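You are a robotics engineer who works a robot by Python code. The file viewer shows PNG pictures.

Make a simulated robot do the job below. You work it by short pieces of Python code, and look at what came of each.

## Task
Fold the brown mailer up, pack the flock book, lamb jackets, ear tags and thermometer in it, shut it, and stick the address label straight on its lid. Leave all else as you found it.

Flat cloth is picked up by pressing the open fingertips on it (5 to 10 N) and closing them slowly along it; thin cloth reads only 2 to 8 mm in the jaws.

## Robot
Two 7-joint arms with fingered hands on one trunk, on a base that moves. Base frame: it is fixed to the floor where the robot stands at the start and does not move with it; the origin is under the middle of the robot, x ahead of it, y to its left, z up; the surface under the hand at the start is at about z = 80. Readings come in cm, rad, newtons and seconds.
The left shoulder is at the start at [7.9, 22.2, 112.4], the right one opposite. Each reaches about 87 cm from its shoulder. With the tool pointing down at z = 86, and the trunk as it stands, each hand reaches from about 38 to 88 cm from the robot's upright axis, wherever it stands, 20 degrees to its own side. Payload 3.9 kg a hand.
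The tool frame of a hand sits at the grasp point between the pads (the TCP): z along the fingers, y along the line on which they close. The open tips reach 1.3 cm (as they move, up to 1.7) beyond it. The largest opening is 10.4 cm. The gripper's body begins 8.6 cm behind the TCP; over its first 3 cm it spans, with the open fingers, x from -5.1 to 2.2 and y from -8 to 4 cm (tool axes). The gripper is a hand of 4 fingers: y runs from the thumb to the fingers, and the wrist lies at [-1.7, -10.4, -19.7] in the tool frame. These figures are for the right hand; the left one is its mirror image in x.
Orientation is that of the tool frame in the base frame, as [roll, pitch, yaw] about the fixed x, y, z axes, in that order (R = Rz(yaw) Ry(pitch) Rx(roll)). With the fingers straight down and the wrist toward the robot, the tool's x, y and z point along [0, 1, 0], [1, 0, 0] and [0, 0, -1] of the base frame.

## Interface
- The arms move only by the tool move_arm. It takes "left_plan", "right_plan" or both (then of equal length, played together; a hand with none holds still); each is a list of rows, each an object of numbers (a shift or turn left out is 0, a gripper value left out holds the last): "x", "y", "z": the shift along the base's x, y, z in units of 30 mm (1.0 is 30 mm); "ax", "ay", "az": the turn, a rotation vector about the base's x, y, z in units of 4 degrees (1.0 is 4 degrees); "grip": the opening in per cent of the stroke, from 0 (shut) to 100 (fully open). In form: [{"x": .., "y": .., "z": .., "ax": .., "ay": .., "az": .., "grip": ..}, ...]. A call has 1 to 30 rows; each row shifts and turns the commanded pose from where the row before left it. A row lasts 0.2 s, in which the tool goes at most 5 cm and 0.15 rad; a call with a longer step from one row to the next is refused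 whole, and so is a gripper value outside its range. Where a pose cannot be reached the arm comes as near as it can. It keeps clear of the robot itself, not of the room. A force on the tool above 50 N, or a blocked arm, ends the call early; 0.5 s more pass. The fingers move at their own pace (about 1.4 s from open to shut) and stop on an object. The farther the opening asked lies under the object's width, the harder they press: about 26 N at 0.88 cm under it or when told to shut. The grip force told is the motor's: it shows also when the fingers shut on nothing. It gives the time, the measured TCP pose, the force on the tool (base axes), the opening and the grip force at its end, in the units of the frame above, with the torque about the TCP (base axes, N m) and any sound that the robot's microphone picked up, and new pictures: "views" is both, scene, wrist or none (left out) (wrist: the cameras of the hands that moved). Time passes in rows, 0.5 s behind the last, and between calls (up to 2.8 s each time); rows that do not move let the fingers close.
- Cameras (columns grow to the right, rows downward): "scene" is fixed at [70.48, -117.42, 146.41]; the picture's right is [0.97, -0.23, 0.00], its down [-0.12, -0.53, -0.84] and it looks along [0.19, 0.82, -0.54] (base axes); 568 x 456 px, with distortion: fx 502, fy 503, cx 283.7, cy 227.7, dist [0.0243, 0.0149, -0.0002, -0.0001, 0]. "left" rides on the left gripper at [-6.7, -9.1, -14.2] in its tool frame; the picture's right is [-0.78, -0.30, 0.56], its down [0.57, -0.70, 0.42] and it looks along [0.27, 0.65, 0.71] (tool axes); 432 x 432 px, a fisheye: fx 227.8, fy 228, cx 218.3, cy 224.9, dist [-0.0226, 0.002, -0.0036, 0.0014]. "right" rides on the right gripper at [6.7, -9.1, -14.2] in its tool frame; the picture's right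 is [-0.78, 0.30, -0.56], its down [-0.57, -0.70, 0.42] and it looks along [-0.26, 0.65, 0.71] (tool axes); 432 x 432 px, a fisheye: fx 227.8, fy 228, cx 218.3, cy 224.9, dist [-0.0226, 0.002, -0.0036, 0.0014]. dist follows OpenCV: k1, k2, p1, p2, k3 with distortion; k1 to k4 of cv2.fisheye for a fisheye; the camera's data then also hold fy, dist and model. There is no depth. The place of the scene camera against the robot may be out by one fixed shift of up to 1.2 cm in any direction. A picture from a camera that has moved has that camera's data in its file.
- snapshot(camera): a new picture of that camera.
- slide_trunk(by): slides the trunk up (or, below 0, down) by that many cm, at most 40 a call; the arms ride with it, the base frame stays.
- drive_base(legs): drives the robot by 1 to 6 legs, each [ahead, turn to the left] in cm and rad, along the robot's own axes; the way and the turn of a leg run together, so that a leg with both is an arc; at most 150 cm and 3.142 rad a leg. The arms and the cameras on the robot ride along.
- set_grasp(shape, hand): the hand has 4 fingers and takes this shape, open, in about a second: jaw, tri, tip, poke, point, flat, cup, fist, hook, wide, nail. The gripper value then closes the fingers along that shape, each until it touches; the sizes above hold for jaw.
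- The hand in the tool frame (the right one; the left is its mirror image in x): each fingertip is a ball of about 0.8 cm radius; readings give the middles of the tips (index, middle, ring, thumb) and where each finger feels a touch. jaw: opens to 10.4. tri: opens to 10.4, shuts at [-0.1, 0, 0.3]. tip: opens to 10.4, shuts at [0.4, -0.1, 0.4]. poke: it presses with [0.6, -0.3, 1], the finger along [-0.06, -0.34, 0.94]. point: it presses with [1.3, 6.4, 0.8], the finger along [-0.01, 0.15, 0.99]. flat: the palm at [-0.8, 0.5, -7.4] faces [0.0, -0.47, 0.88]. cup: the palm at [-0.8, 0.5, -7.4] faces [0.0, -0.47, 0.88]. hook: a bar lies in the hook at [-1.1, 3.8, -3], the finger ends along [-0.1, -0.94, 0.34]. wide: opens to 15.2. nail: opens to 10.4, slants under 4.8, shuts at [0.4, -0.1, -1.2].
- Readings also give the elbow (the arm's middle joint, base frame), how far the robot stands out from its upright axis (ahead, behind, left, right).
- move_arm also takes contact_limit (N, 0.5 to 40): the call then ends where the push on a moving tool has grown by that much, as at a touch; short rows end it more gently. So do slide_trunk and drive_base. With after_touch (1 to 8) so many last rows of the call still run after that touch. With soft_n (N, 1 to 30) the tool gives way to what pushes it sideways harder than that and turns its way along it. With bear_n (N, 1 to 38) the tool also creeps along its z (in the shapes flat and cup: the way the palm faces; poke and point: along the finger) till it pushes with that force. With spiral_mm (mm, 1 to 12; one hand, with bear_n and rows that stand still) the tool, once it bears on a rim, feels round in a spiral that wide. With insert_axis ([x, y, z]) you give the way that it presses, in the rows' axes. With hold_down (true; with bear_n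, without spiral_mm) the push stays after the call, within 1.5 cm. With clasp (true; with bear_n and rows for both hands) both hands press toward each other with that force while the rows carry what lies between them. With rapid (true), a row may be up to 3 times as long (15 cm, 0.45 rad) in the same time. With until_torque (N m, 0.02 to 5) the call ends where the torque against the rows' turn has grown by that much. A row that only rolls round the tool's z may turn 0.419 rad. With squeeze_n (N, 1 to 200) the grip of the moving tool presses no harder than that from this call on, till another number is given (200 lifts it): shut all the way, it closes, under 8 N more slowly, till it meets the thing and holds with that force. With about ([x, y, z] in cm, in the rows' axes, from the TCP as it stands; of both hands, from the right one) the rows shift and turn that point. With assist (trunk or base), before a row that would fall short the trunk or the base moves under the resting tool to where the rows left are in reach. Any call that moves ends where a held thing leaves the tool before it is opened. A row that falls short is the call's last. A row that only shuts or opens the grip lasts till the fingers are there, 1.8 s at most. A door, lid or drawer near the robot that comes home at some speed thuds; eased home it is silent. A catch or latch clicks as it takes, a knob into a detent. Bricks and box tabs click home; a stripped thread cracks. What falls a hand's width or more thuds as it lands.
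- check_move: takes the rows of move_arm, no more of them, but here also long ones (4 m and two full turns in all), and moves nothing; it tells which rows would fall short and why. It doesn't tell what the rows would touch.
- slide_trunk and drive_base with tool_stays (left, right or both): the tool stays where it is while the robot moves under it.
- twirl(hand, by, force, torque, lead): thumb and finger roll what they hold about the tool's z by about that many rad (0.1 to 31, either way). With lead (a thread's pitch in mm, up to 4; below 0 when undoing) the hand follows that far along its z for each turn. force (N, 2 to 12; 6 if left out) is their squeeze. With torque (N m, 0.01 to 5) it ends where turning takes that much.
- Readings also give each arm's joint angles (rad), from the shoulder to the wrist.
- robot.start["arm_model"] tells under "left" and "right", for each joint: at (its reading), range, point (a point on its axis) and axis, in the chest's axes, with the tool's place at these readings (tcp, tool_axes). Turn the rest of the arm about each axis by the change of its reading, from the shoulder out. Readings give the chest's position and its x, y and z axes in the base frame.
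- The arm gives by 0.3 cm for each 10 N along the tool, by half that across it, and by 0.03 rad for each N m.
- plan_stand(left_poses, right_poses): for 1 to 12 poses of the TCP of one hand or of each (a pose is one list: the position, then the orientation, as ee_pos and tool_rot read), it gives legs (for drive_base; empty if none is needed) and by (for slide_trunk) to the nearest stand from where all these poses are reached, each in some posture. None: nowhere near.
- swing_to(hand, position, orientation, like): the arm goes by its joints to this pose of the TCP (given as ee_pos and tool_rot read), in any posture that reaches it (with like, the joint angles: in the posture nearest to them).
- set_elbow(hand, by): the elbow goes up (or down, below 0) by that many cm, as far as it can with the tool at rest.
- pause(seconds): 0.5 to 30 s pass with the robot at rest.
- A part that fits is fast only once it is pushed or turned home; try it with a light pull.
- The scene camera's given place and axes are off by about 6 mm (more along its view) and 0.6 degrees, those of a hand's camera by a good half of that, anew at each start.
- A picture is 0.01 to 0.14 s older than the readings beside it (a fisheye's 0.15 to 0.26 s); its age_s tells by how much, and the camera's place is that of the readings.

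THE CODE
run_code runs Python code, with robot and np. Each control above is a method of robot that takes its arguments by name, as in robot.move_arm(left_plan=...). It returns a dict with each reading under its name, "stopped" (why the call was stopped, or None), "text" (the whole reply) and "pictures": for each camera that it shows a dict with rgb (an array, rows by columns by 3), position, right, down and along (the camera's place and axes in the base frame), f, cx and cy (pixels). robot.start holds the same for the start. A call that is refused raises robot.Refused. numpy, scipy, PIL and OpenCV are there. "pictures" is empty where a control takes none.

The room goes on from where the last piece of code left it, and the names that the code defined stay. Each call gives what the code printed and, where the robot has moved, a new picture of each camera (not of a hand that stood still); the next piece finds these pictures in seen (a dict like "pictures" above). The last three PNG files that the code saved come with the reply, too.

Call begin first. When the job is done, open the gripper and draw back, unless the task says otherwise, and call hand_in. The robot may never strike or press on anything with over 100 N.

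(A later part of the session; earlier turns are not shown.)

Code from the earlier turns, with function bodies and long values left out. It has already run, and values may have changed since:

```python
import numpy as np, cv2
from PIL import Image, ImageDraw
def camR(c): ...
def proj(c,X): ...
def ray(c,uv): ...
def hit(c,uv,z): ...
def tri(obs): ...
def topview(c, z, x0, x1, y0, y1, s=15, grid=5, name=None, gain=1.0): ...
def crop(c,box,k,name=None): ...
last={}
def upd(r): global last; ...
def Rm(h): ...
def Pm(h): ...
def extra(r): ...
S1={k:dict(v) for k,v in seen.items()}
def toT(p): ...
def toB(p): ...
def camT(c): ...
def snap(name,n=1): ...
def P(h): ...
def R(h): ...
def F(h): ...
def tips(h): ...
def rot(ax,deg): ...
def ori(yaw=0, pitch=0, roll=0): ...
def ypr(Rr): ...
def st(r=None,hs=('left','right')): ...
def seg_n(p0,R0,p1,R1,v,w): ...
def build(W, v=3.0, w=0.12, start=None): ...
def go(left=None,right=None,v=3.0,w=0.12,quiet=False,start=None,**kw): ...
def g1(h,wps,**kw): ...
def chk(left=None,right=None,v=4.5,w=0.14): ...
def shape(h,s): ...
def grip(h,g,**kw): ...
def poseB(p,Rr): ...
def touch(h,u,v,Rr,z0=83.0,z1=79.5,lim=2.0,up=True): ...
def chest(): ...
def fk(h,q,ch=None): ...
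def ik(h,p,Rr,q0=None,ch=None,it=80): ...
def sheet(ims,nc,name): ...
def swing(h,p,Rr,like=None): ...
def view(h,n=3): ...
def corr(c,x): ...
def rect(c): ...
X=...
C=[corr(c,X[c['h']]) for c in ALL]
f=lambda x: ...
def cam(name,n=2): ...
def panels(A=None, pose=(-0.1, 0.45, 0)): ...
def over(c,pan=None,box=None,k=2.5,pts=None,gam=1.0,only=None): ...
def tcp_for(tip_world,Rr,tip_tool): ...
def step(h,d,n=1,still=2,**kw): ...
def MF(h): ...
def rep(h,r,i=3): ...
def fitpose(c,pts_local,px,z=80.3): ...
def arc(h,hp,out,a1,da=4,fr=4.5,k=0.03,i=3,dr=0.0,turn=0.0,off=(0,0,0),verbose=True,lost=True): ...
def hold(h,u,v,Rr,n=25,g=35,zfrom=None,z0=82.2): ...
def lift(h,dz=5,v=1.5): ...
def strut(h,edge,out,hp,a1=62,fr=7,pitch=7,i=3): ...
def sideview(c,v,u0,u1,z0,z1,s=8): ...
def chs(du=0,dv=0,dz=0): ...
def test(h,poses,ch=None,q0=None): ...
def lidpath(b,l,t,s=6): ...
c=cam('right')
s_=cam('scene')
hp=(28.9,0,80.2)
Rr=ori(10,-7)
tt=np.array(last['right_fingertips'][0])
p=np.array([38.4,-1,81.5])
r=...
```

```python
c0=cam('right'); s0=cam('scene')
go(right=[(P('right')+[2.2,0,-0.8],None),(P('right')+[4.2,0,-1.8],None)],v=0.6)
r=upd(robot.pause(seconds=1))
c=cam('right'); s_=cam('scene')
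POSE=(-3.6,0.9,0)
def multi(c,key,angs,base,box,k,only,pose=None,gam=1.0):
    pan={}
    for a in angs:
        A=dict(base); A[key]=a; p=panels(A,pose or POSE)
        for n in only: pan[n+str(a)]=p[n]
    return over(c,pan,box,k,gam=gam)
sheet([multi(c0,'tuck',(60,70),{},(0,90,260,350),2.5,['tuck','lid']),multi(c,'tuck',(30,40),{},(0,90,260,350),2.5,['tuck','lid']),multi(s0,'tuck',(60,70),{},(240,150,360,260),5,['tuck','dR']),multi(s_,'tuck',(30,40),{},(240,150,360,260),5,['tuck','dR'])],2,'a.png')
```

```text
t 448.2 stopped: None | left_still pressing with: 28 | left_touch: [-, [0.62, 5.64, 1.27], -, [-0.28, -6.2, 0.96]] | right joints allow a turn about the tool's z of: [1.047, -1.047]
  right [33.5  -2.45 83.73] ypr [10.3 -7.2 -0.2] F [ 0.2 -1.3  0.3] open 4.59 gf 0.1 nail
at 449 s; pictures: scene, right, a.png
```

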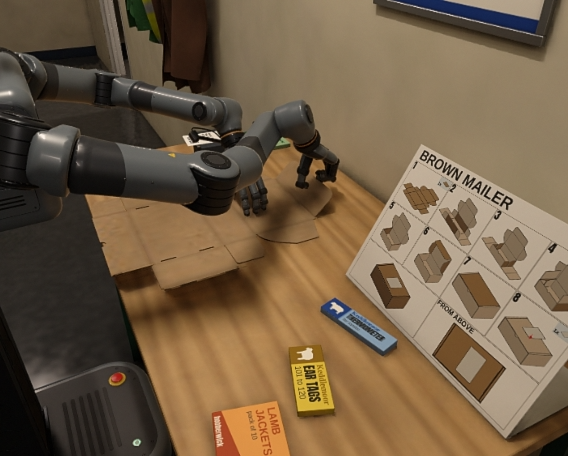

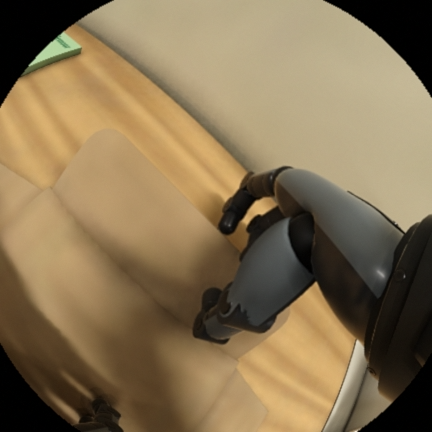

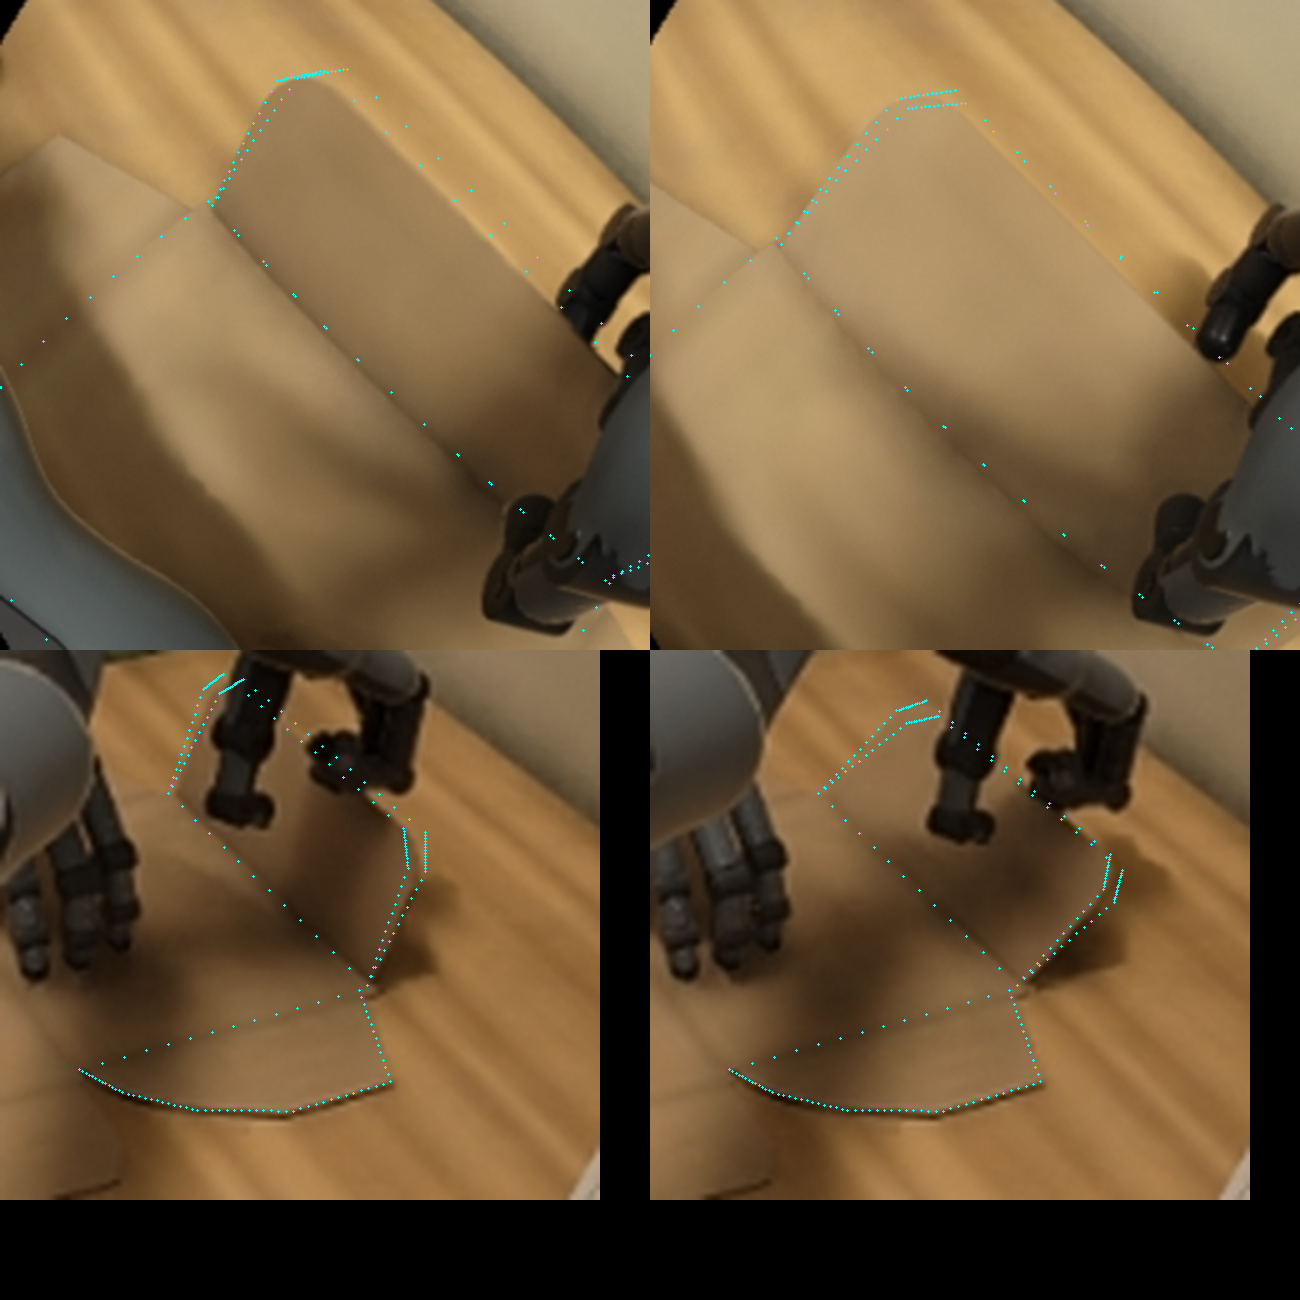

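```python
go(right=[(P('right')+[1,0,1.5],None),((33,-8,93),ori(10,-20))],quiet=True)
shape('right','point'); print(last['right_fingertips'])
def ballpos(hp,out,a,r,d=1.15):
    out=np.array(out,float); up=np.array([0,0,1.]); e=lambda a: out*np.cos(np.radians(a))+up*np.sin(np.radians(a))
    return np.array(hp,float)+r*e(a)+d*e(a-90)
def tipgo(h,pts,Rs,i=0,tt=None,**kw):
    tt=np.array(last[h+'_fingertips'][i]) if tt is None else np.array(tt)
    if not isinstance(Rs,list): Rs=[Rs]*len(pts)
    return g1(h,[(tcp_for(p,Rr,tt),Rr) for p,Rr in zip(pts,Rs)],**kw)
def ballang(h,hp,out,i=0,d=1.15):
    t=tips(h)[i]-np.array(hp); x=t@np.array(out,float); y=t[2]; rr=np.hypot(x,y)
    return np.degrees(np.arctan2(y,x)+np.arcsin(d/rr)),np.sqrt(rr*rr-d*d)
hp=(28.9,-5,80.35); o=(1,0,0); Rr=ori(10,-25); tt=np.array(last['right_fingertips'][0])
tipgo('right',[(38,-5,90),(38,-5,83.2),ballpos(hp,o,33,6.8)],Rr,tt=tt,v=2,quiet=True)
for seq in ([40,50,60,70],[80,90],[95]):
    r=tipgo('right',[ballpos(hp,o,a,6.5) for a in seq],Rr,tt=tt,v=0.5,quiet=True,contact_limit=12)
    r=upd(robot.pause(seconds=0.5)); print(seq,ballang('right',hp,o),MF('right'),r.get('right_touch'),last['right_fingertips'][0])
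c=cam('right'); s_=cam('scene')
sheet([multi(c,'tuck',(90,100),{},(0,90,260,350),2.5,['tuck','lid']),multi(s_,'tuck',(90,100),{},(240,150,360,260),5,['tuck','dR'])],2,'a.png')
```

```text
[[1.28, 6.41, -0.16], [-1.1, -0.73, -4.98], [-2.98, -0.9, -5.68], [2.03, 3.34, -2.68]]
[40, 50, 60, 70] (np.float64(72.09571827425496), np.float64(6.4573242587971125)) [ 1.84 -0.13 -1.88] [[1.44, 5.47, -0.91], None, None, None] [1.33, 6.13, -0.03]
[80, 90] (np.float64(90.8034539919427), np.float64(6.349587924866596)) [ 2.9   1.37 -1.16] [[1.49, 5.85, 0.16], None, None, None] [1.36, 6.33, -0.01]
[95] (np.float64(95.54338809783742), np.float64(6.530973407421474)) [ 2.9   0.16 -1.62] [[1.37, 5.83, 0.3], None, None, None] [1.23, 6.22, 0.01]
at 461 s; pictures: scene, right, a.png
```

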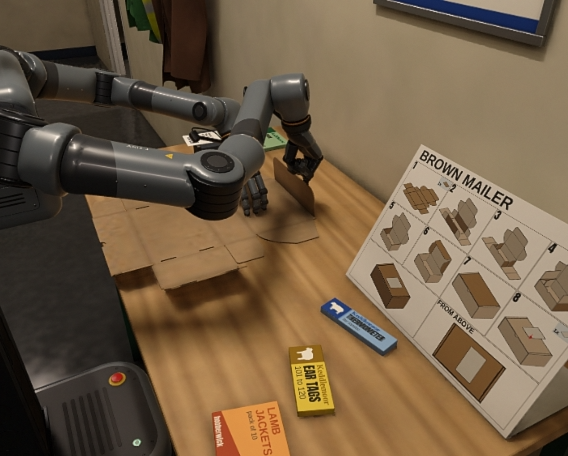

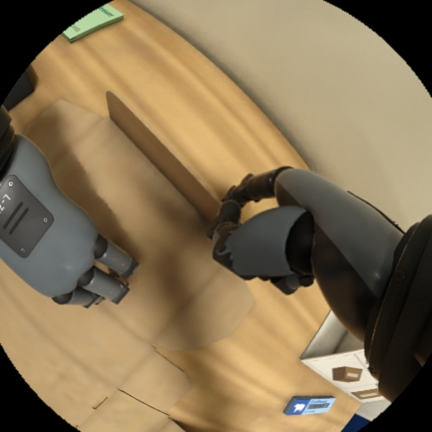

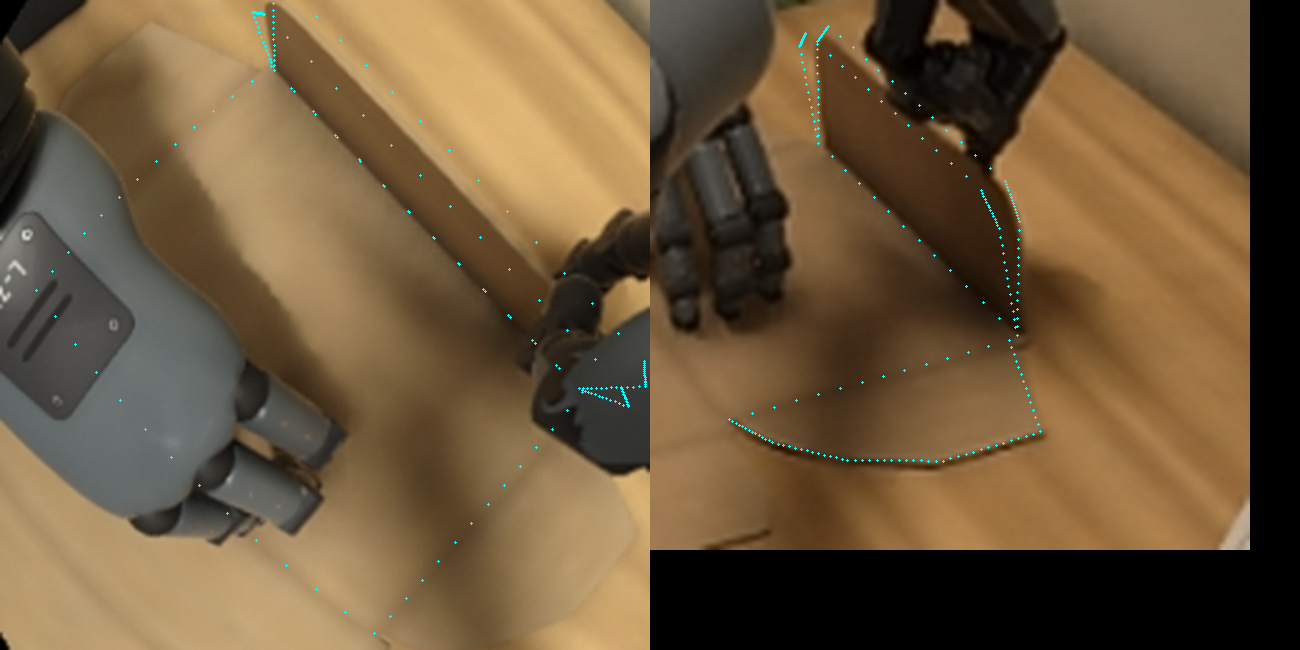

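```python
r=tipgo('right',[ballpos(hp,o,a,6.5) for a in (99,103)],Rr,tt=tt,v=0.5,quiet=True,contact_limit=12)
r=upd(robot.pause(seconds=1)); print(ballang('right',hp,o),MF('right'))
s0=cam('scene')
r=tipgo('right',[ballpos(hp,o,a,7) for a in (85,65)]+[(35,-5,89),(35,-8,93)],Rr,tt=tt,v=1,quiet=True)
r=upd(robot.pause(seconds=2))
c=cam('right'); s_=cam('scene')
sheet([multi(c,'tuck',(70,80),{},(0,90,260,350),2.5,['tuck','lid']),multi(s0,'tuck',(90,100),{},(240,150,360,260),5,['tuck','dR']),multi(s_,'tuck',(70,80),{},(240,150,360,260),5,['tuck','dR'])],2,'a.png')
```

```text
(np.float64(106.0098445943115), np.float64(6.42782035522105)) [ 2.82 -0.87 -0.63]
at 469 s; pictures: scene, right, a.png
```

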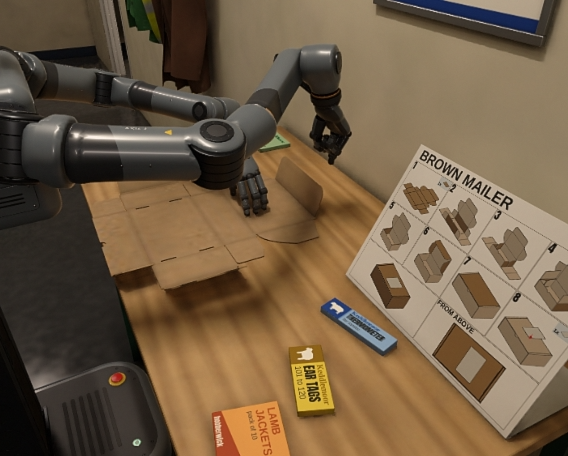

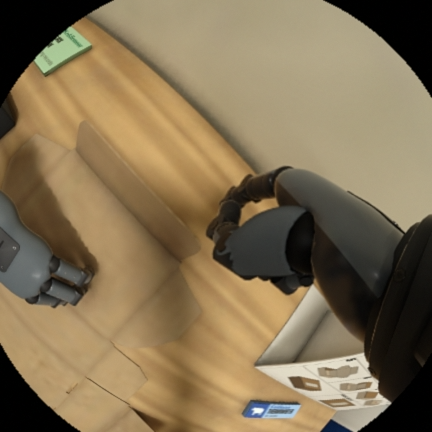

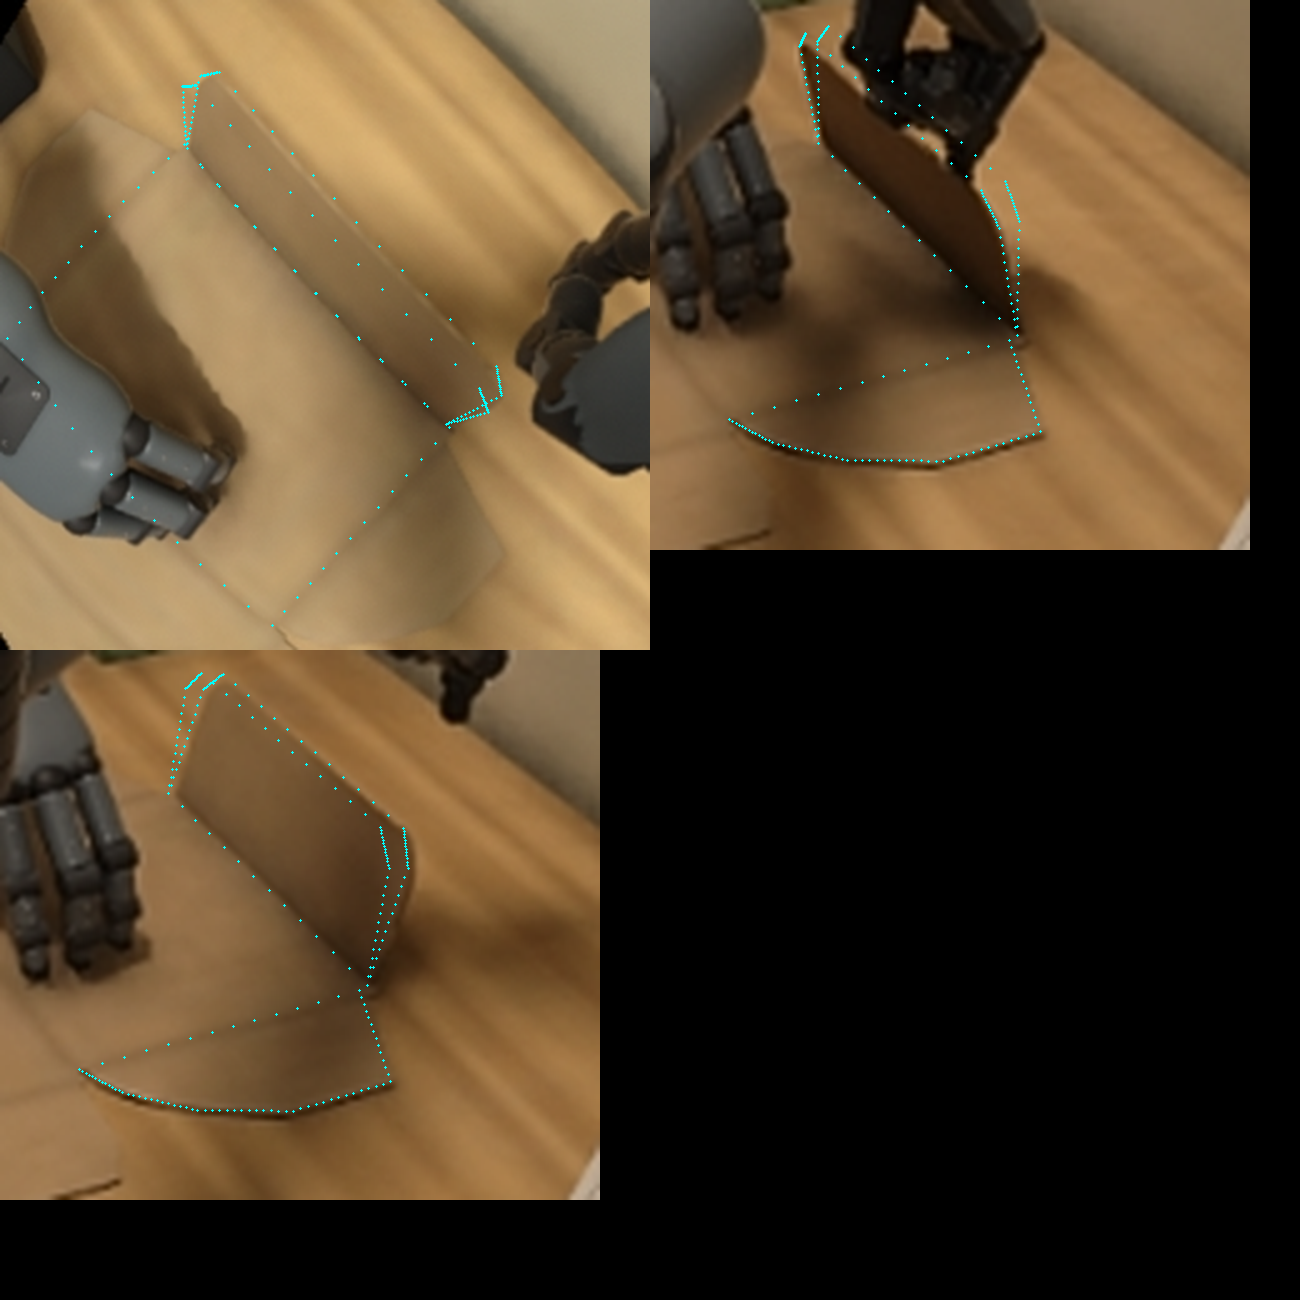

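```python
lift('left',6)
go(left=[((2,6,92),ori(-80),50)],right=[((30,-4,97),ori(0,0))],quiet=True)
shape('right','jaw'); grip('right',45)
U0=-3.6+8.3
def lidpath(b,l,t,s=6.4,v=0):
    a1=np.radians(b);a2=np.radians(b+l);a3=np.radians(b+l+t)
    return np.array([U0+8.2*np.cos(a1)+16.1*np.cos(a2)+s*np.cos(a3),v,80.35+8.2*np.sin(a1)+16.1*np.sin(a2)+s*np.sin(a3)])
path=[(0,0,70,-5),(12,10,70,5),(25,17,72,18),(45,18,75,32),(60,19,75,42),(78,20,75,52)]
for dz in (0,12):
    print(dz)
    test('right',[(lidpath(b,l,t,v=-3),ori(0,p)) for b,l,t,p in path],chs(0,0,dz))
    test('left',[((-2,3,81.6),ori(-80))],chs(0,0,dz))
```

```text
0
right [31.19 -3.   86.36] [ 0. -5.  0.] err 0.0 0.0 q [ 1.23  0.66 -1.25  1.47  0.87 -1.22  1.18] elbow [ -2. -30. 108.] wrist [ 22.  -5. 107.]
right [27.43 -3.   94.48] [0. 5. 0.] err 0.0 0.0 q [ 1.35  0.88 -1.31  1.84  0.8  -1.28  1.4 ] elbow [ -3. -35. 113.] wrist [ 15.  -5. 113.]
right [ 21.49  -3.   100.44] [ 0. 18.  0.] err 0.0 0.0 q [ 1.36  1.03 -1.32  2.19  0.58 -1.41  1.6 ] elbow [ -5. -38. 115.] wrist [  5.  -5. 116.]
right [ 13.05  -3.   104.78] [ 0. 32.  0.] err 0.0 0.0 q [ 1.1   0.97 -1.14  2.49  0.19 -1.74  1.57] elbow [ -6. -39. 108.] wrist [ -6.  -5. 116.]
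right [  6.12  -3.   106.06] [ 0. 42.  0.] err 0.0 0.0 q [ 0.1  -0.06 -0.93  2.47 -0.95 -1.47  0.49] elbow [-26. -17.  84.] wrist [-15.  -5. 114.]
right [ -2.19  -3.   105.09] [ 0. 52.  0.] err 3.8 5.1 q [-0.31  0.17 -1.26  2.49 -1.45 -1.15  0.76] elbow [-39. -24.  84.] wrist [-24.  -3. 107.]
left [-2.   3.  81.6] [-80.  -0.   0.] err 0.0 0.0 q [ 0.51  1.   -0.95  2.46  1.01 -1.06 -0.04] elbow [-18.  45.  98.] wrist [ -2.  14. 101.]
12
right [31.19 -3.   86.36] [ 0. -5.  0.] err 0.0 0.0 q [ 0.99  0.48 -1.18  1.25  0.62 -1.09  1.13] elbow [ -4. -28. 112.] wrist [ 22.  -5. 107.]
right [27.43 -3.   94.48] [0. 5. 0.] err 0.0 0.0 q [ 0.96  0.69 -1.17  1.69  0.44 -1.24  1.32] elbow [ -5. -33. 113.] wrist [ 15.  -5. 113.]
right [ 21.49  -3.   100.44] [ 0. 18.  0.] err 0.0 0.0 q [ 0.8   0.76 -1.1   2.04  0.11 -1.41  1.4 ] elbow [ -8. -36. 111.] wrist [  5.  -5. 116.]
right [ 13.05  -3.   104.78] [ 0. 32.  0.] err 0.0 0.0 q [ 0.14  0.26 -0.81  2.24 -0.65 -1.36  0.86] elbow [-24. -27.  96.] wrist [ -6.  -5. 116.]
right [  6.12  -3.   106.06] [ 0. 42.  0.] err 0.0 0.0 q [-0.2   0.24 -0.95  2.36 -1.07 -1.12  0.91] elbow [-35. -26.  96.] wrist [-15.  -5. 114.]
right [ -2.19  -3.   105.09] [ 0. 52.  0.] err 0.0 0.0 q [-0.31  0.55 -1.16  2.39 -1.52 -1.15  1.34] elbow [-38. -34.  99.] wrist [-24.  -5. 109.]
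left [-2.   3.  81.6] [-80.  -0.   0.] err 0.0 0.0 q [ 0.41  0.9  -1.14  2.21  0.81 -0.85 -0.16] elbow [-20.  43. 107.] wrist [ -2.  14. 101.]
at 475 s; pictures: scene, right, left
```

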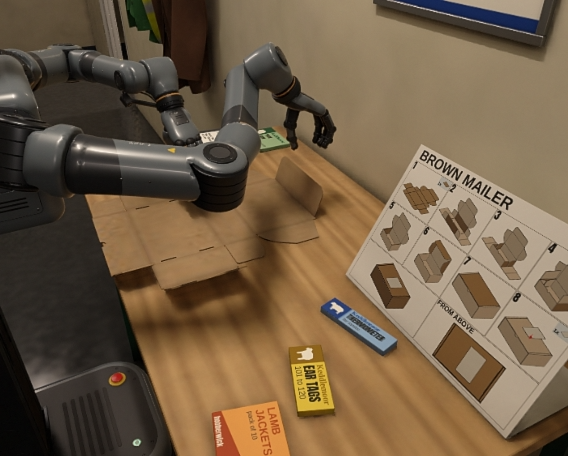

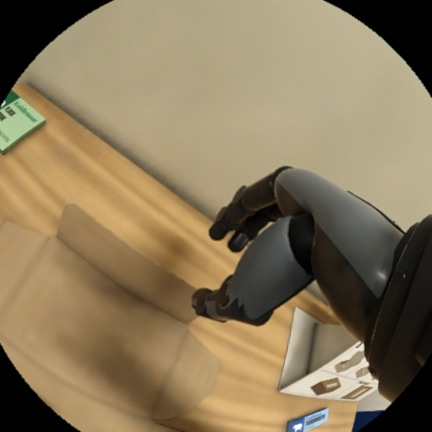

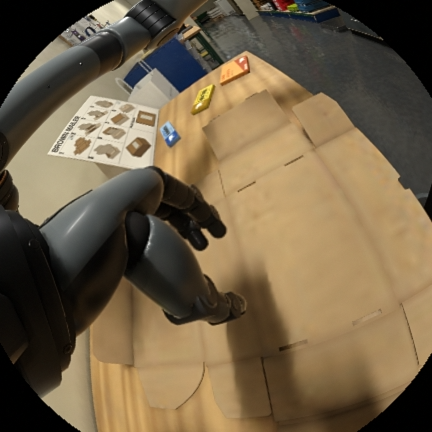

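```python
r=upd(robot.slide_trunk(by=12,tool_stays='both')); st(r)
hold('left',-2,7,ori(-80),20,g=50,zfrom=88)
Rr=ori(0,-8); p=lidpath(0,0,70,s=6.2,v=-4)+[0.15,0,0.3]
go(right=[(p+[1,0,6],Rr,35),(p,Rr,35)],v=1.5)
r=grip('right',0,squeeze_n=15); r=upd(robot.pause(seconds=0.5)); st(r,('right',)); print(last['right_fingertips'])
```

```text
t 477.3 stopped: None | 
  left [ 2.03  5.95 91.87] ypr [-80.3   0.    0. ] F [-0.4 -1.3  0.2] open 5.15 gf 0.1 jaw
  right [29.76 -3.97 97.16] ypr [ 0.1 -0.3 -0.2] F [ 0.4  0.3 -0.1] open 4.66 gf 0.1 jaw
  left [-1.9   6.76 81.44] ypr [-80.    0.1   0.1] F [-1.5  3.9 17. ] open 5.24 gf 0.0 jaw
t 483.6 stopped: None | left_still pressing with: 20 | left_touch: [[-1.41, 3.67, 1.27], [0.96, 3.22, 1.31], -, [-0.41, -4.11, 1.19]] | right joints allow a turn about the tool's z of: [0.873, -1.222]
  right [31.48 -3.95 86.46] ypr [ 0.2 -7.8 -0.1] F [-0.1  0.2 -0.5] open 3.68 gf 0.0 jaw
t 486.0 stopped: None | left_mean force: [-1.5, 0.61, 19.56] | left_still pressing with: 20 | left_touch: [[-1.44, 3.57, 1.17], [1.11, 3.21, 1.2], -, [-0.39, -4.16, 1.16]] | right_mean force: [0.01, 0.42, 0.23] | right_touch: [[0.76, -0.16, 0.27], [-1.08, -0.07, 0.17], [-3.04, -0.05, -0.14], [-0.02, -0.4, 0.34]]
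  right [31.5  -3.9  86.44] ypr [ 0.2 -7.8 -0.1] F [-1.2 -0.7  0.1] open 0.03 gf 14.6 jaw
[[0.63, 0.48, 0.37], [-1.1, 0.53, 0.32], [-2.94, 0.55, -0.01], [-0.04, -1.05, 0.19]]
at 486 s; pictures: scene, right, left
```

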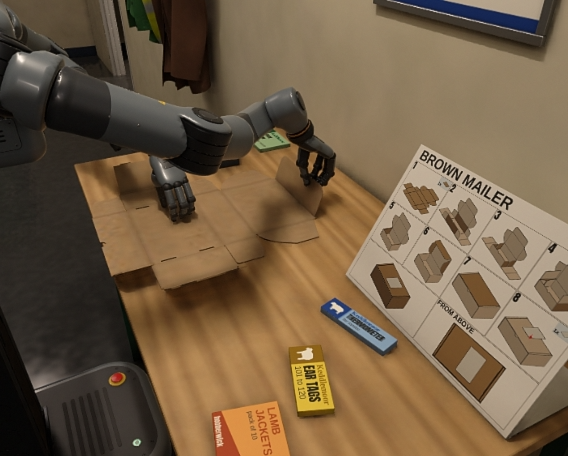

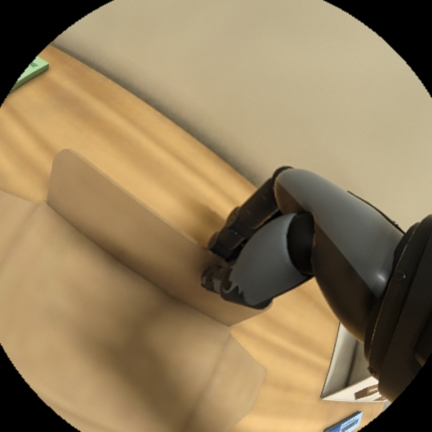

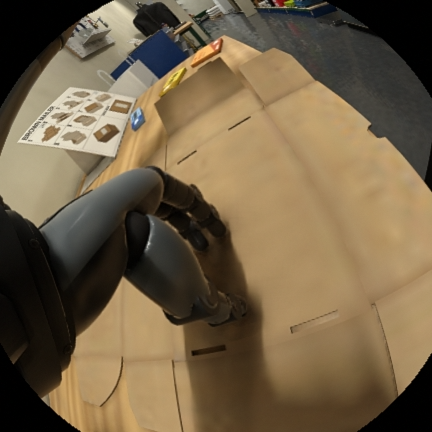

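```python
dp=P('right')-lidpath(0,0,70,s=6.2,v=-4)
def wps(L): return [(lidpath(b,l,t,s=6.2,v=-4)+rot('y',-(b+l))@dp,ori(0,p)) for b,l,t,p in L]
for L in ([(5,4,70,-3),(12,10,70,5)],[(18,14,71,12),(25,16,71,18)],[(35,17,72,26),(45,18,73,33)]):
    r=go(right=wps(L),v=1.0,w=0.06,contact_limit=8,quiet=True); r2=upd(robot.pause(seconds=0.5)); print(P('right'),MF('right'),r['stopped'],r2.get('right_touch'))
    if r['stopped']: break
s_=cam('scene')
over(s_,panels({'back':45,'lid':18,'tuck':73,'efR':37,'rR':35},POSE),(120,60,360,290),5,only=['back','lid','tuck','dR','ebR']).save('a.png')
```

```text
[27.75 -3.95 94.79] [ 0.16  0.56 -1.5 ] None [[0.71, -0.09, 0.43], [-1.11, -0.07, 0.19], [-2.98, -0.19, 0.05], [0.02, -0.44, 0.33]]
[ 22.11  -3.82 100.32] [ 1.39 -0.52 -0.64] None [[0.68, -0.08, 0.39], [-1.1, -0.03, 0.31], [-2.97, -0.17, -0.02], [0.0, -0.32, 0.23]]
[ 13.05  -3.9  105.52] [2.07 1.48 0.25] None [[0.72, -0.08, 0.51], [-1.12, -0.03, 0.47], [-3.01, -0.28, 0.04], [0.01, -0.5, 0.09]]
at 500 s; pictures: scene, right, a.png
```

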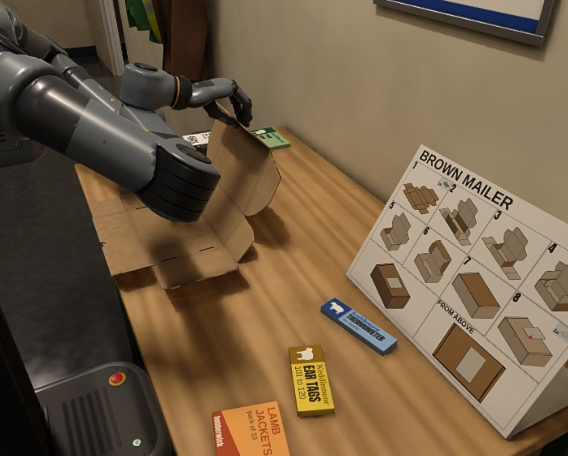

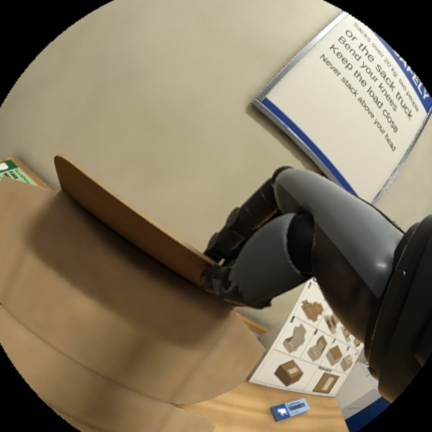

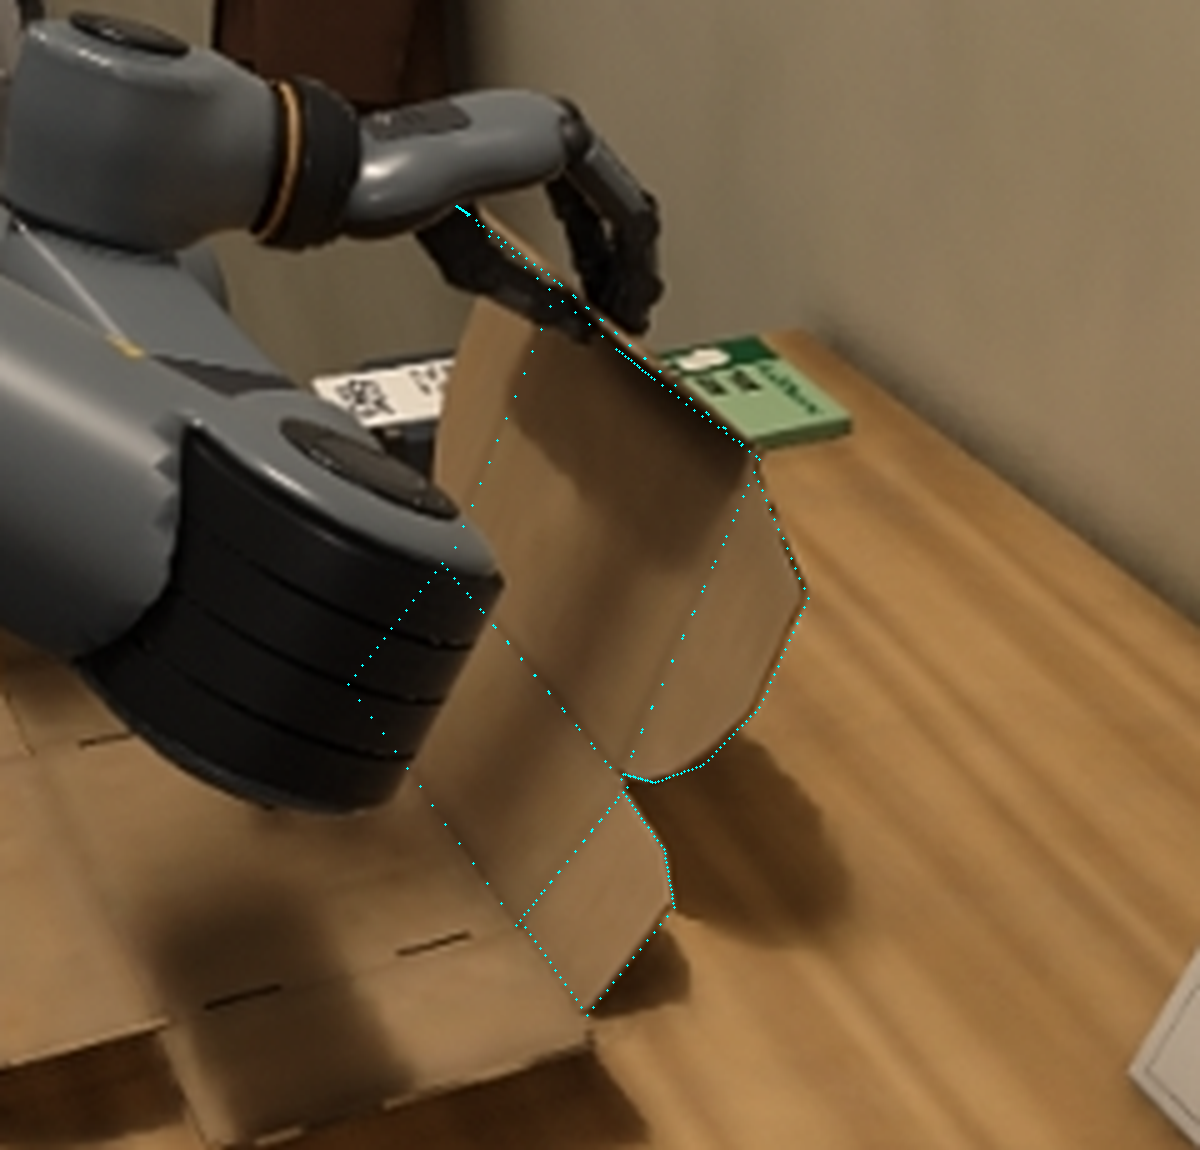

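```python
for L in ([(58,19,73,41)],[(70,19,73,48)]):
    r=go(right=wps(L),v=1.0,w=0.06,contact_limit=8,quiet=True); r2=upd(robot.pause(seconds=0.5)); print(P('right'),MF('right'),r['stopped'],extra(r),r2.get('right_touch'),last['right_joint angles'])
    if r['stopped']: break
s0=cam('scene')
r=go(right=wps([(60,13,72,41),(50,7,71,32),(40,0,70,20)]),v=1.0,w=0.06,quiet=True); r2=upd(robot.pause(seconds=0.5)); print(MF('right'))
grip('right',40)
go(right=[(P('right')-R('right')[:,2]*5,None)],v=1.5)
r2=upd(robot.pause(seconds=1))
s_=cam('scene')
only=['back','lid','tuck','dR','ebR']
sheet([over(s0,panels({'back':70,'lid':19,'tuck':73},POSE),(150,60,350,290),3.5,only=only),over(s_,panels({'back':38,'lid':0,'tuck':70},POSE),(150,60,350,290),3.5,only=only)],2,'a.png')
```

```text
[  7.22  -3.88 106.36] [1.83 3.86 2.15] None left_still pressing with: 20 | left_touch: [[-1.43, 3.57, 1.18], [1.07, 3.15, 1.22], -, [-0.29, -4.02, 1.17]] | right_touch: [[0.66, 0.06, 0.61], [-1.11, -0.01, 0.57], [-2.99, -0.23, 0.18], [0.01, -0.61, -0.14]] | right joints allow a turn about the tool's z of: [1.222, -0.175] [[0.67, 0.06, 0.62], [-1.1, -0.11, 0.61], [-3.01, -0.14, 0.23], [0.01, -0.61, -0.04]] [0.742, 0.909, -1.45, 2.475, -0.557, -1.723, 1.63]
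[  1.61  -3.83 106.57] [1.69 3.81 3.58] None left_still pressing with: 20 | left_touch: [[-1.37, 3.65, 1.15], [0.92, 3.2, 1.26], -, [-0.34, -4.06, 1.22]] | right_touch: [[0.73, -0.03, 0.7], [-1.1, 0.05, 0.8], [-3.08, -0.11, 0.19], [0.1, -0.68, -0.38]] | right joints allow a turn about the tool's z of: [1.396, -0.175] [[0.77, 0.0, 0.57], [-1.09, 0.11, 0.81], [-2.98, -0.14, 0.21], [0.03, -0.78, -0.4]] [0.524, 0.806, -1.508, 2.484, -0.951, -1.772, 1.515]
[0.2  3.25 0.03]
t 514.7 stopped: None | left_still pressing with: 20 | left_touch: [[-1.41, 3.59, 1.34], [1.06, 3.26, 1.28], -, [-0.37, -4.0, 1.31]] | right joints allow a turn about the tool's z of: [0.698, -4.538]
  right [ 19.62  -4.16 106.85] ypr [ 0.2 19.6  0.1] F [-0.2  0.8 -0.1] open 4.11 gf 0.1 jaw
at 516 s; pictures: scene, right, a.png
```

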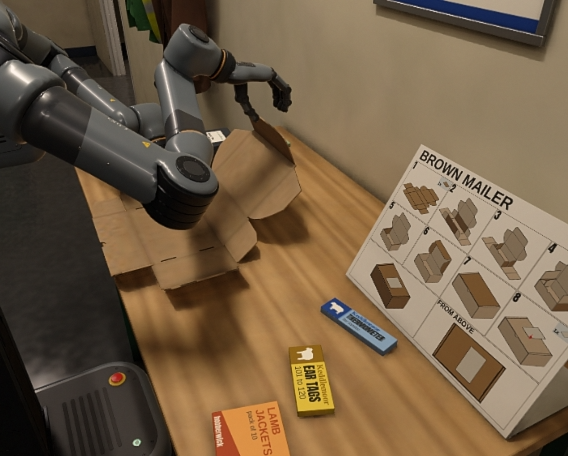

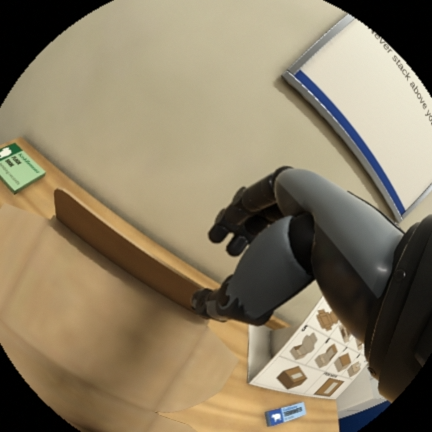

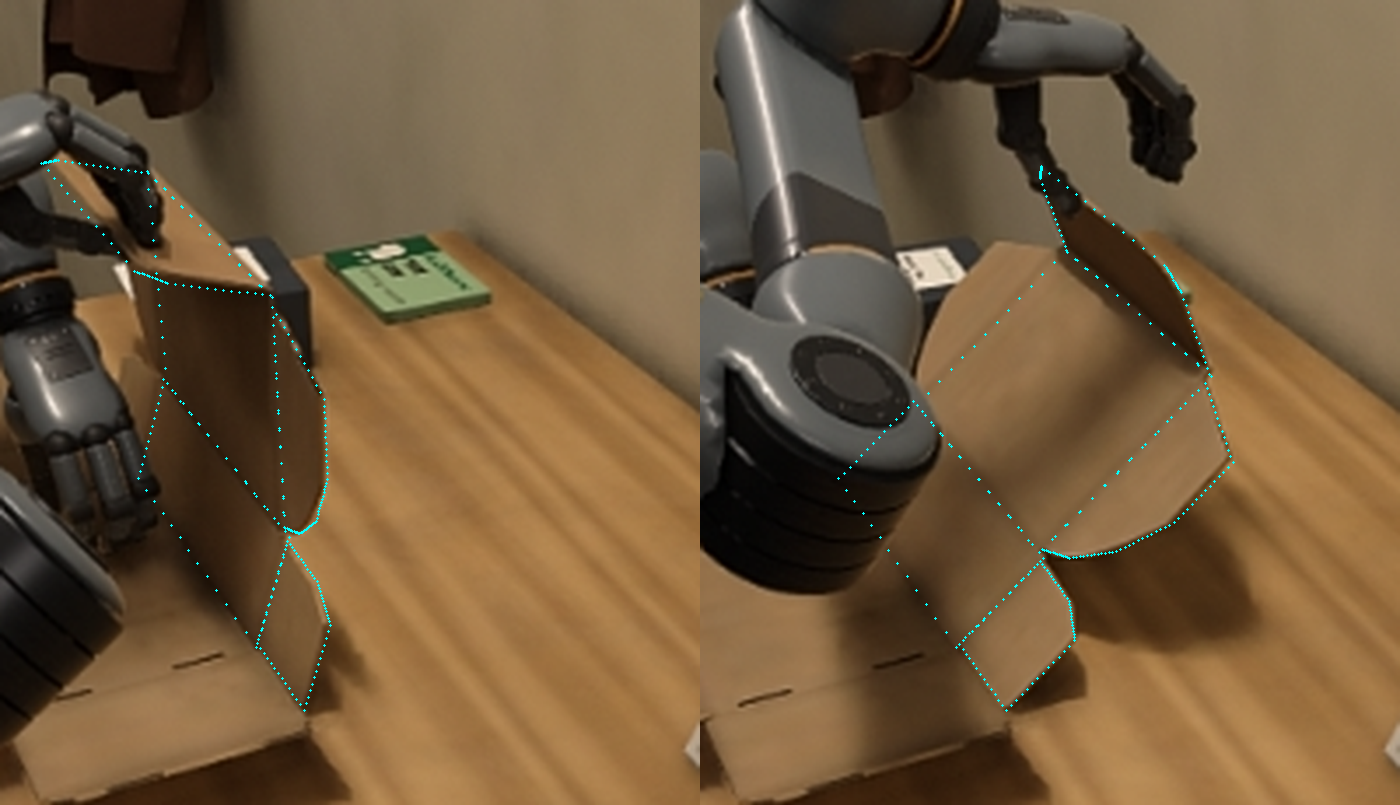

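```python
lib6=r'''
TIPS={'flat':[[1.6,9.2,-2.0],[-1.1,10.2,-1.5],[-3.85,9.0,-1.7],[4.5,5.3,-4.5]],
'point':[[1.28,6.4,0],[-1.08,-0.75,-5.0],[-3.0,-1.0,-5.6],[2.05,3.3,-2.7]]}
def jawtips(g):
    t=g/100.; a=np.array([[0.7,0.6,0.4],[-1.1,0.6,0.4],[-3,0.6,0],[0,-0.8,0.25]]); b=np.array([[1.2,5.9,0.3],[-1.1,6,0.4],[-3.5,6,0],[0,-6,0.1]])
    return a+(b-a)*t
def handsph(h,tp=None,right_tips=False):
    tp=np.array(last[h+'_fingertips'] if tp is None else tp,float)
    if h=='left' and not right_tips: tp=tp*[-1,1,1]
    S=[]
    def line(a,b,r0,r1,n):
        for t in np.linspace(0,1,n): S.append(np.r_[np.array(a)*(1-t)+np.array(b)*t,r0*(1-t)+r1*t])
    for k,m in enumerate([(1.1,1.9,-7.4),(-1.1,2.6,-7.0),(-3.4,1.9,-7.4)]):
        m=np.array(m); d=tp[k]-m; L=np.linalg.norm(d); e=d/L
        n=np.array([0,e[2],-e[1]]); n/=np.linalg.norm(n)
        if L>6.2:
            hh=np.sqrt(max(0,4.6**2-(L/2)**2)); pip=m+d/2+n*hh
            line(m,pip,1.1,0.9,4); line(pip,tp[k],0.9,0.8,5)
        else:
            pip=np.array([m[0],3.2,-2.8]); dip=np.array([tp[k][0],0.3,-3.1])
            line(m,pip,1.1,0.9,4); line(pip,dip,0.9,0.9,3); line(dip,tp[k],0.9,0.8,3)
    cm=np.array([0.8,-3.6,-10.0]); d=tp[3]-cm; L=np.linalg.norm(d); e=d/L
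    n=np.array([0.0,-e[2],e[1]]) if tp[3][0]<1 else np.array([1.0,-0.2,0.3]); n/=np.linalg.norm(n)
    mid=cm+d*0.55+n*min(2.5,np.sqrt(max(0,5.6**2-(L/2)**2)))
    line(cm,mid,1.6,1.1,5); line(mid,tp[3],1.1,0.8,5)
    for x in (0.6,-1.3,-3.2): line((x*0.7-0.4,-4.5,-12.3),(x,1.0,-8.2),2.0,1.7,5)
    W=np.array([-1.7,-10.4,-19.7]); a=np.array([0,0.6,0.8])
    line(W+6*a,W,3.6,4.8,3)
    line((6.7,-9.1,-14.2),(3,-9,-16.5),2.2,1.2,3)
    S=np.array(S)
    if h=='left': S[:,0]*=-1
    return S
def worldsph(h,p=None,Rr=None,S=None,q=None,ch=None,arm=True):
    if p is None: p,Rr,q=P(h),R(h),last[h+'_joint angles']
    S=handsph(h) if S is None else S
    Wd=np.c_[np.array(p)+S[:,:3]@Rr.T,S[:,3]]
    if q is not None and arm:
        pts=fk(h,q,ch)[2]; A=[]
        for t in np.linspace(0,1,8): A.append(np.r_[pts[5]*(1-t)+pts[3]*t,4.6+1.6*t])
        for t in np.linspace(0,1,6)[1:]: A.append(np.r_[pts[3]*(1-t)+pts[1]*t,6.2])
        Wd=np.r_[Wd,A]
    return Wd
def polydist(poly,X_):
    poly=np.asarray(poly); n=np.cross(poly[1]-poly[0],poly[2]-poly[1]); n/=np.linalg.norm(n)
    d=(X_-poly[0])@n; ins=np.ones(len(X_),bool); de=np.full(len(X_),1e9)
    for a,b in zip(poly,np.roll(poly,-1,0)):
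        e=b-a; ins&=(np.cross(e,X_-a)@n)>=0
        t=np.clip((X_-a)@e/(e@e),0,1); de=np.minimum(de,np.linalg.norm(X_-a-t[:,None]*e,axis=1))
    return np.where(ins,np.abs(d),de)
BOARD=np.array([[23.3,-33.5,80],[23.3,-80,80],[42,-80,112],[42,-33.5,112]])
def clear(Wd,pan,lim=2.0):
    out={}
    for n,p in pan.items():
        d=polydist(p,Wd[:,:3])-Wd[:,3]-0.17; k=d.argmin()
        if d[k]<lim: out[n]=(round(float(d[k]),1),int(k))
    on=Wd[:,0]>-19.7-Wd[:,3]
    d=np.where(on,Wd[:,2]-Wd[:,3]-80,99); k=d.argmin()
    if d[k]<lim+1: out['table']=(round(float(d[k]),1),int(k))
    d=polydist(BOARD,Wd[:,:3])-Wd[:,3]; k=d.argmin()
    if d[k]<lim+5: out['BOARD']=(round(float(d[k]),1),int(k))
    lo=np.array([10.5,25,80]);hi=np.array([26,38,88.3]); d=np.linalg.norm(Wd[:,:3]-np.clip(Wd[:,:3],lo,hi),axis=1)-Wd[:,3]; k=d.argmin()
    if d[k]<lim+3: out['PRINTER']=(round(float(d[k]),1),int(k))
    return out
def hh(A,B):
    d=np.linalg.norm(A[:,None,:3]-B[None,:,:3],axis=2)-A[:,None,3]-B[None,:,3]; return round(float(d.min()),1)
def drawsph(c,Wd,box,k,im=None):
    im=im or crop(c,box,k); dr=ImageDraw.Draw(im)
    uv=(proj(c,Wd[:,:3])-np.array(box[:2])+.5)*k-.5; rr=Wd[:,3]*c['f']/np.linalg.norm(Wd[:,:3]-c['position'],axis=1)*k
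    for (x,y),r in zip(uv,rr):
        if abs(x)<5000 and abs(y)<5000: dr.ellipse([x-r,y-r,x+r,y+r],outline=(0,255,0))
    return im
'''
open('lib6.py','w').write(lib6); exec(lib6)
s_=cam('scene')
a=drawsph(s_,worldsph('right'),(20,20,320,240),4)
print(proj(s_,BOARD))
print(tri([(s_,(421,145)),(C[0],proj(C[0],BOARD[3]))]))
a.save('a.png')
```

```text
[[343.57 276.2 ]
 [523.79 464.57]
 [709.97 242.  ]
 [438.28 115.13]]
(array([ 38.74, -33.2 , 109.5 ]), [array([  0.5, -14.8]), array([-5.3, 10.2])])
at 516 s; pictures: a.png
```

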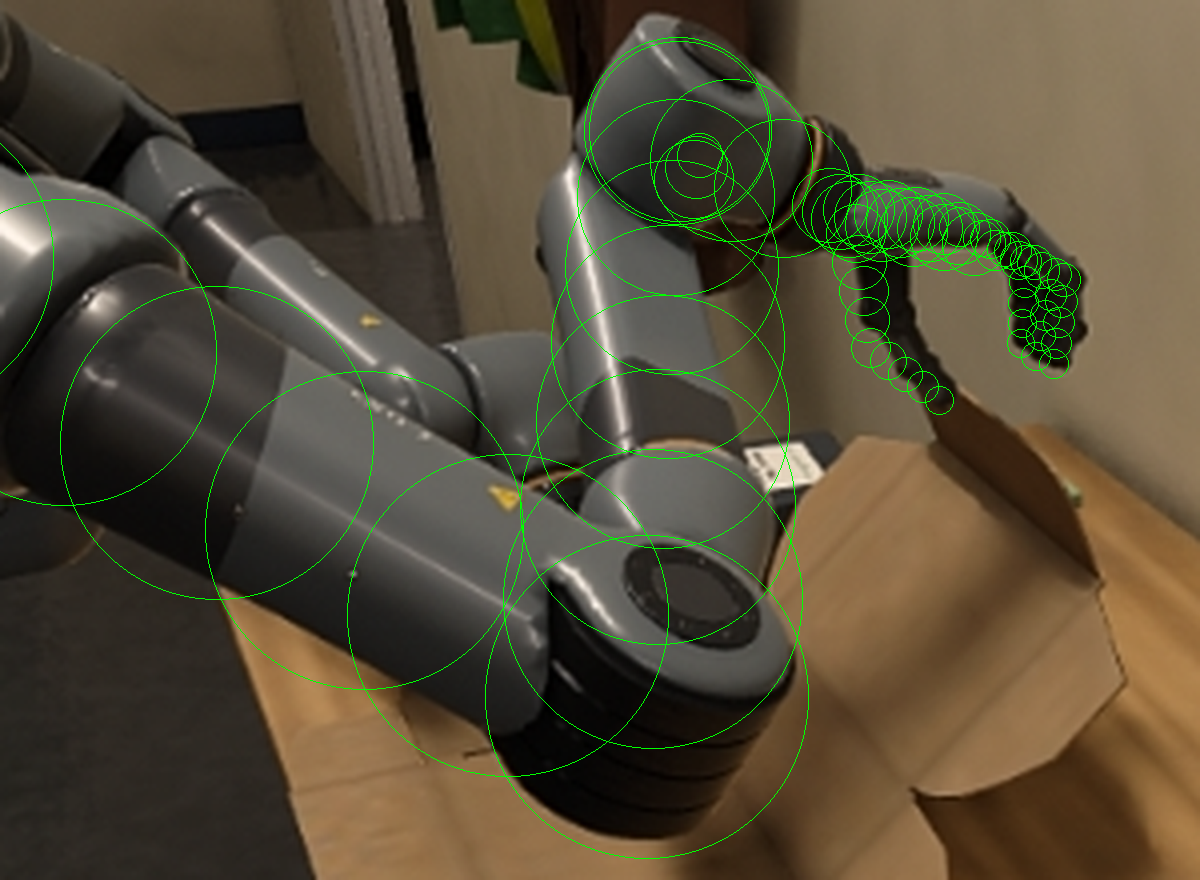

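```python
def toolpt(c,px,h,x,box=(20,20),k=4):
    d=ray(c,(np.array(px)+.5)/k-.5+box)[0]; o=R(h).T@(c['position']-P(h)); d=R(h).T@d
    return o+d*(x-o[0])/d[0]
for n,px,x in [('ringMCP',(1012,218),-3.4),('ringPIP',(1072,278),-3.3),('ringDIP',(1072,330),-3.2),('ringtip',(1055,360),-3.2),('thumbbase',(885,262),0),('thumbMCP',(888,325),0),('thumbIP',(915,360),0),('thumbtip',(940,398),0),('cuff',(815,195),-1.7)]:
    print(n,toolpt(s_,px,'right',x))
print(last['right_fingertips'])
print(tri([(s_,(421,145)),(corr(camT(S1['right']),X['right']),(204,13))]), tri([(s_,(346.5,275)),(corr(camT(S1['right']),X['right']),(170,93))]))
```

```text
ringMCP [-3.4   3.31 -8.53]
ringPIP [-3.3   5.41 -3.86]
ringDIP [-3.2   4.5  -1.13]
ringtip [-3.2   3.01 -0.06]
thumbbase [ 0.   -2.95 -8.22]
thumbMCP [ 0.   -4.1  -5.05]
thumbIP [ 0.   -3.45 -2.5 ]
thumbtip [ 0.   -2.94  0.24]
cuff [ -1.7   -5.45 -13.85]
[[0.99, 2.87, 0.35], [-1.05, 2.77, 0.39], [-3.16, 2.91, 0.14], [0.04, -3.0, 0.36]]
(array([ 39.17, -33.23, 106.34]), [array([-0.1,  0.4]), array([ 0.1, -0.2])]) (array([ 24.13, -33.5 ,  80.4 ]), [array([ 0.5, -1.4]), array([0.1, 1. ])])
at 516 s; pictures: none, as the robot has not moved
```

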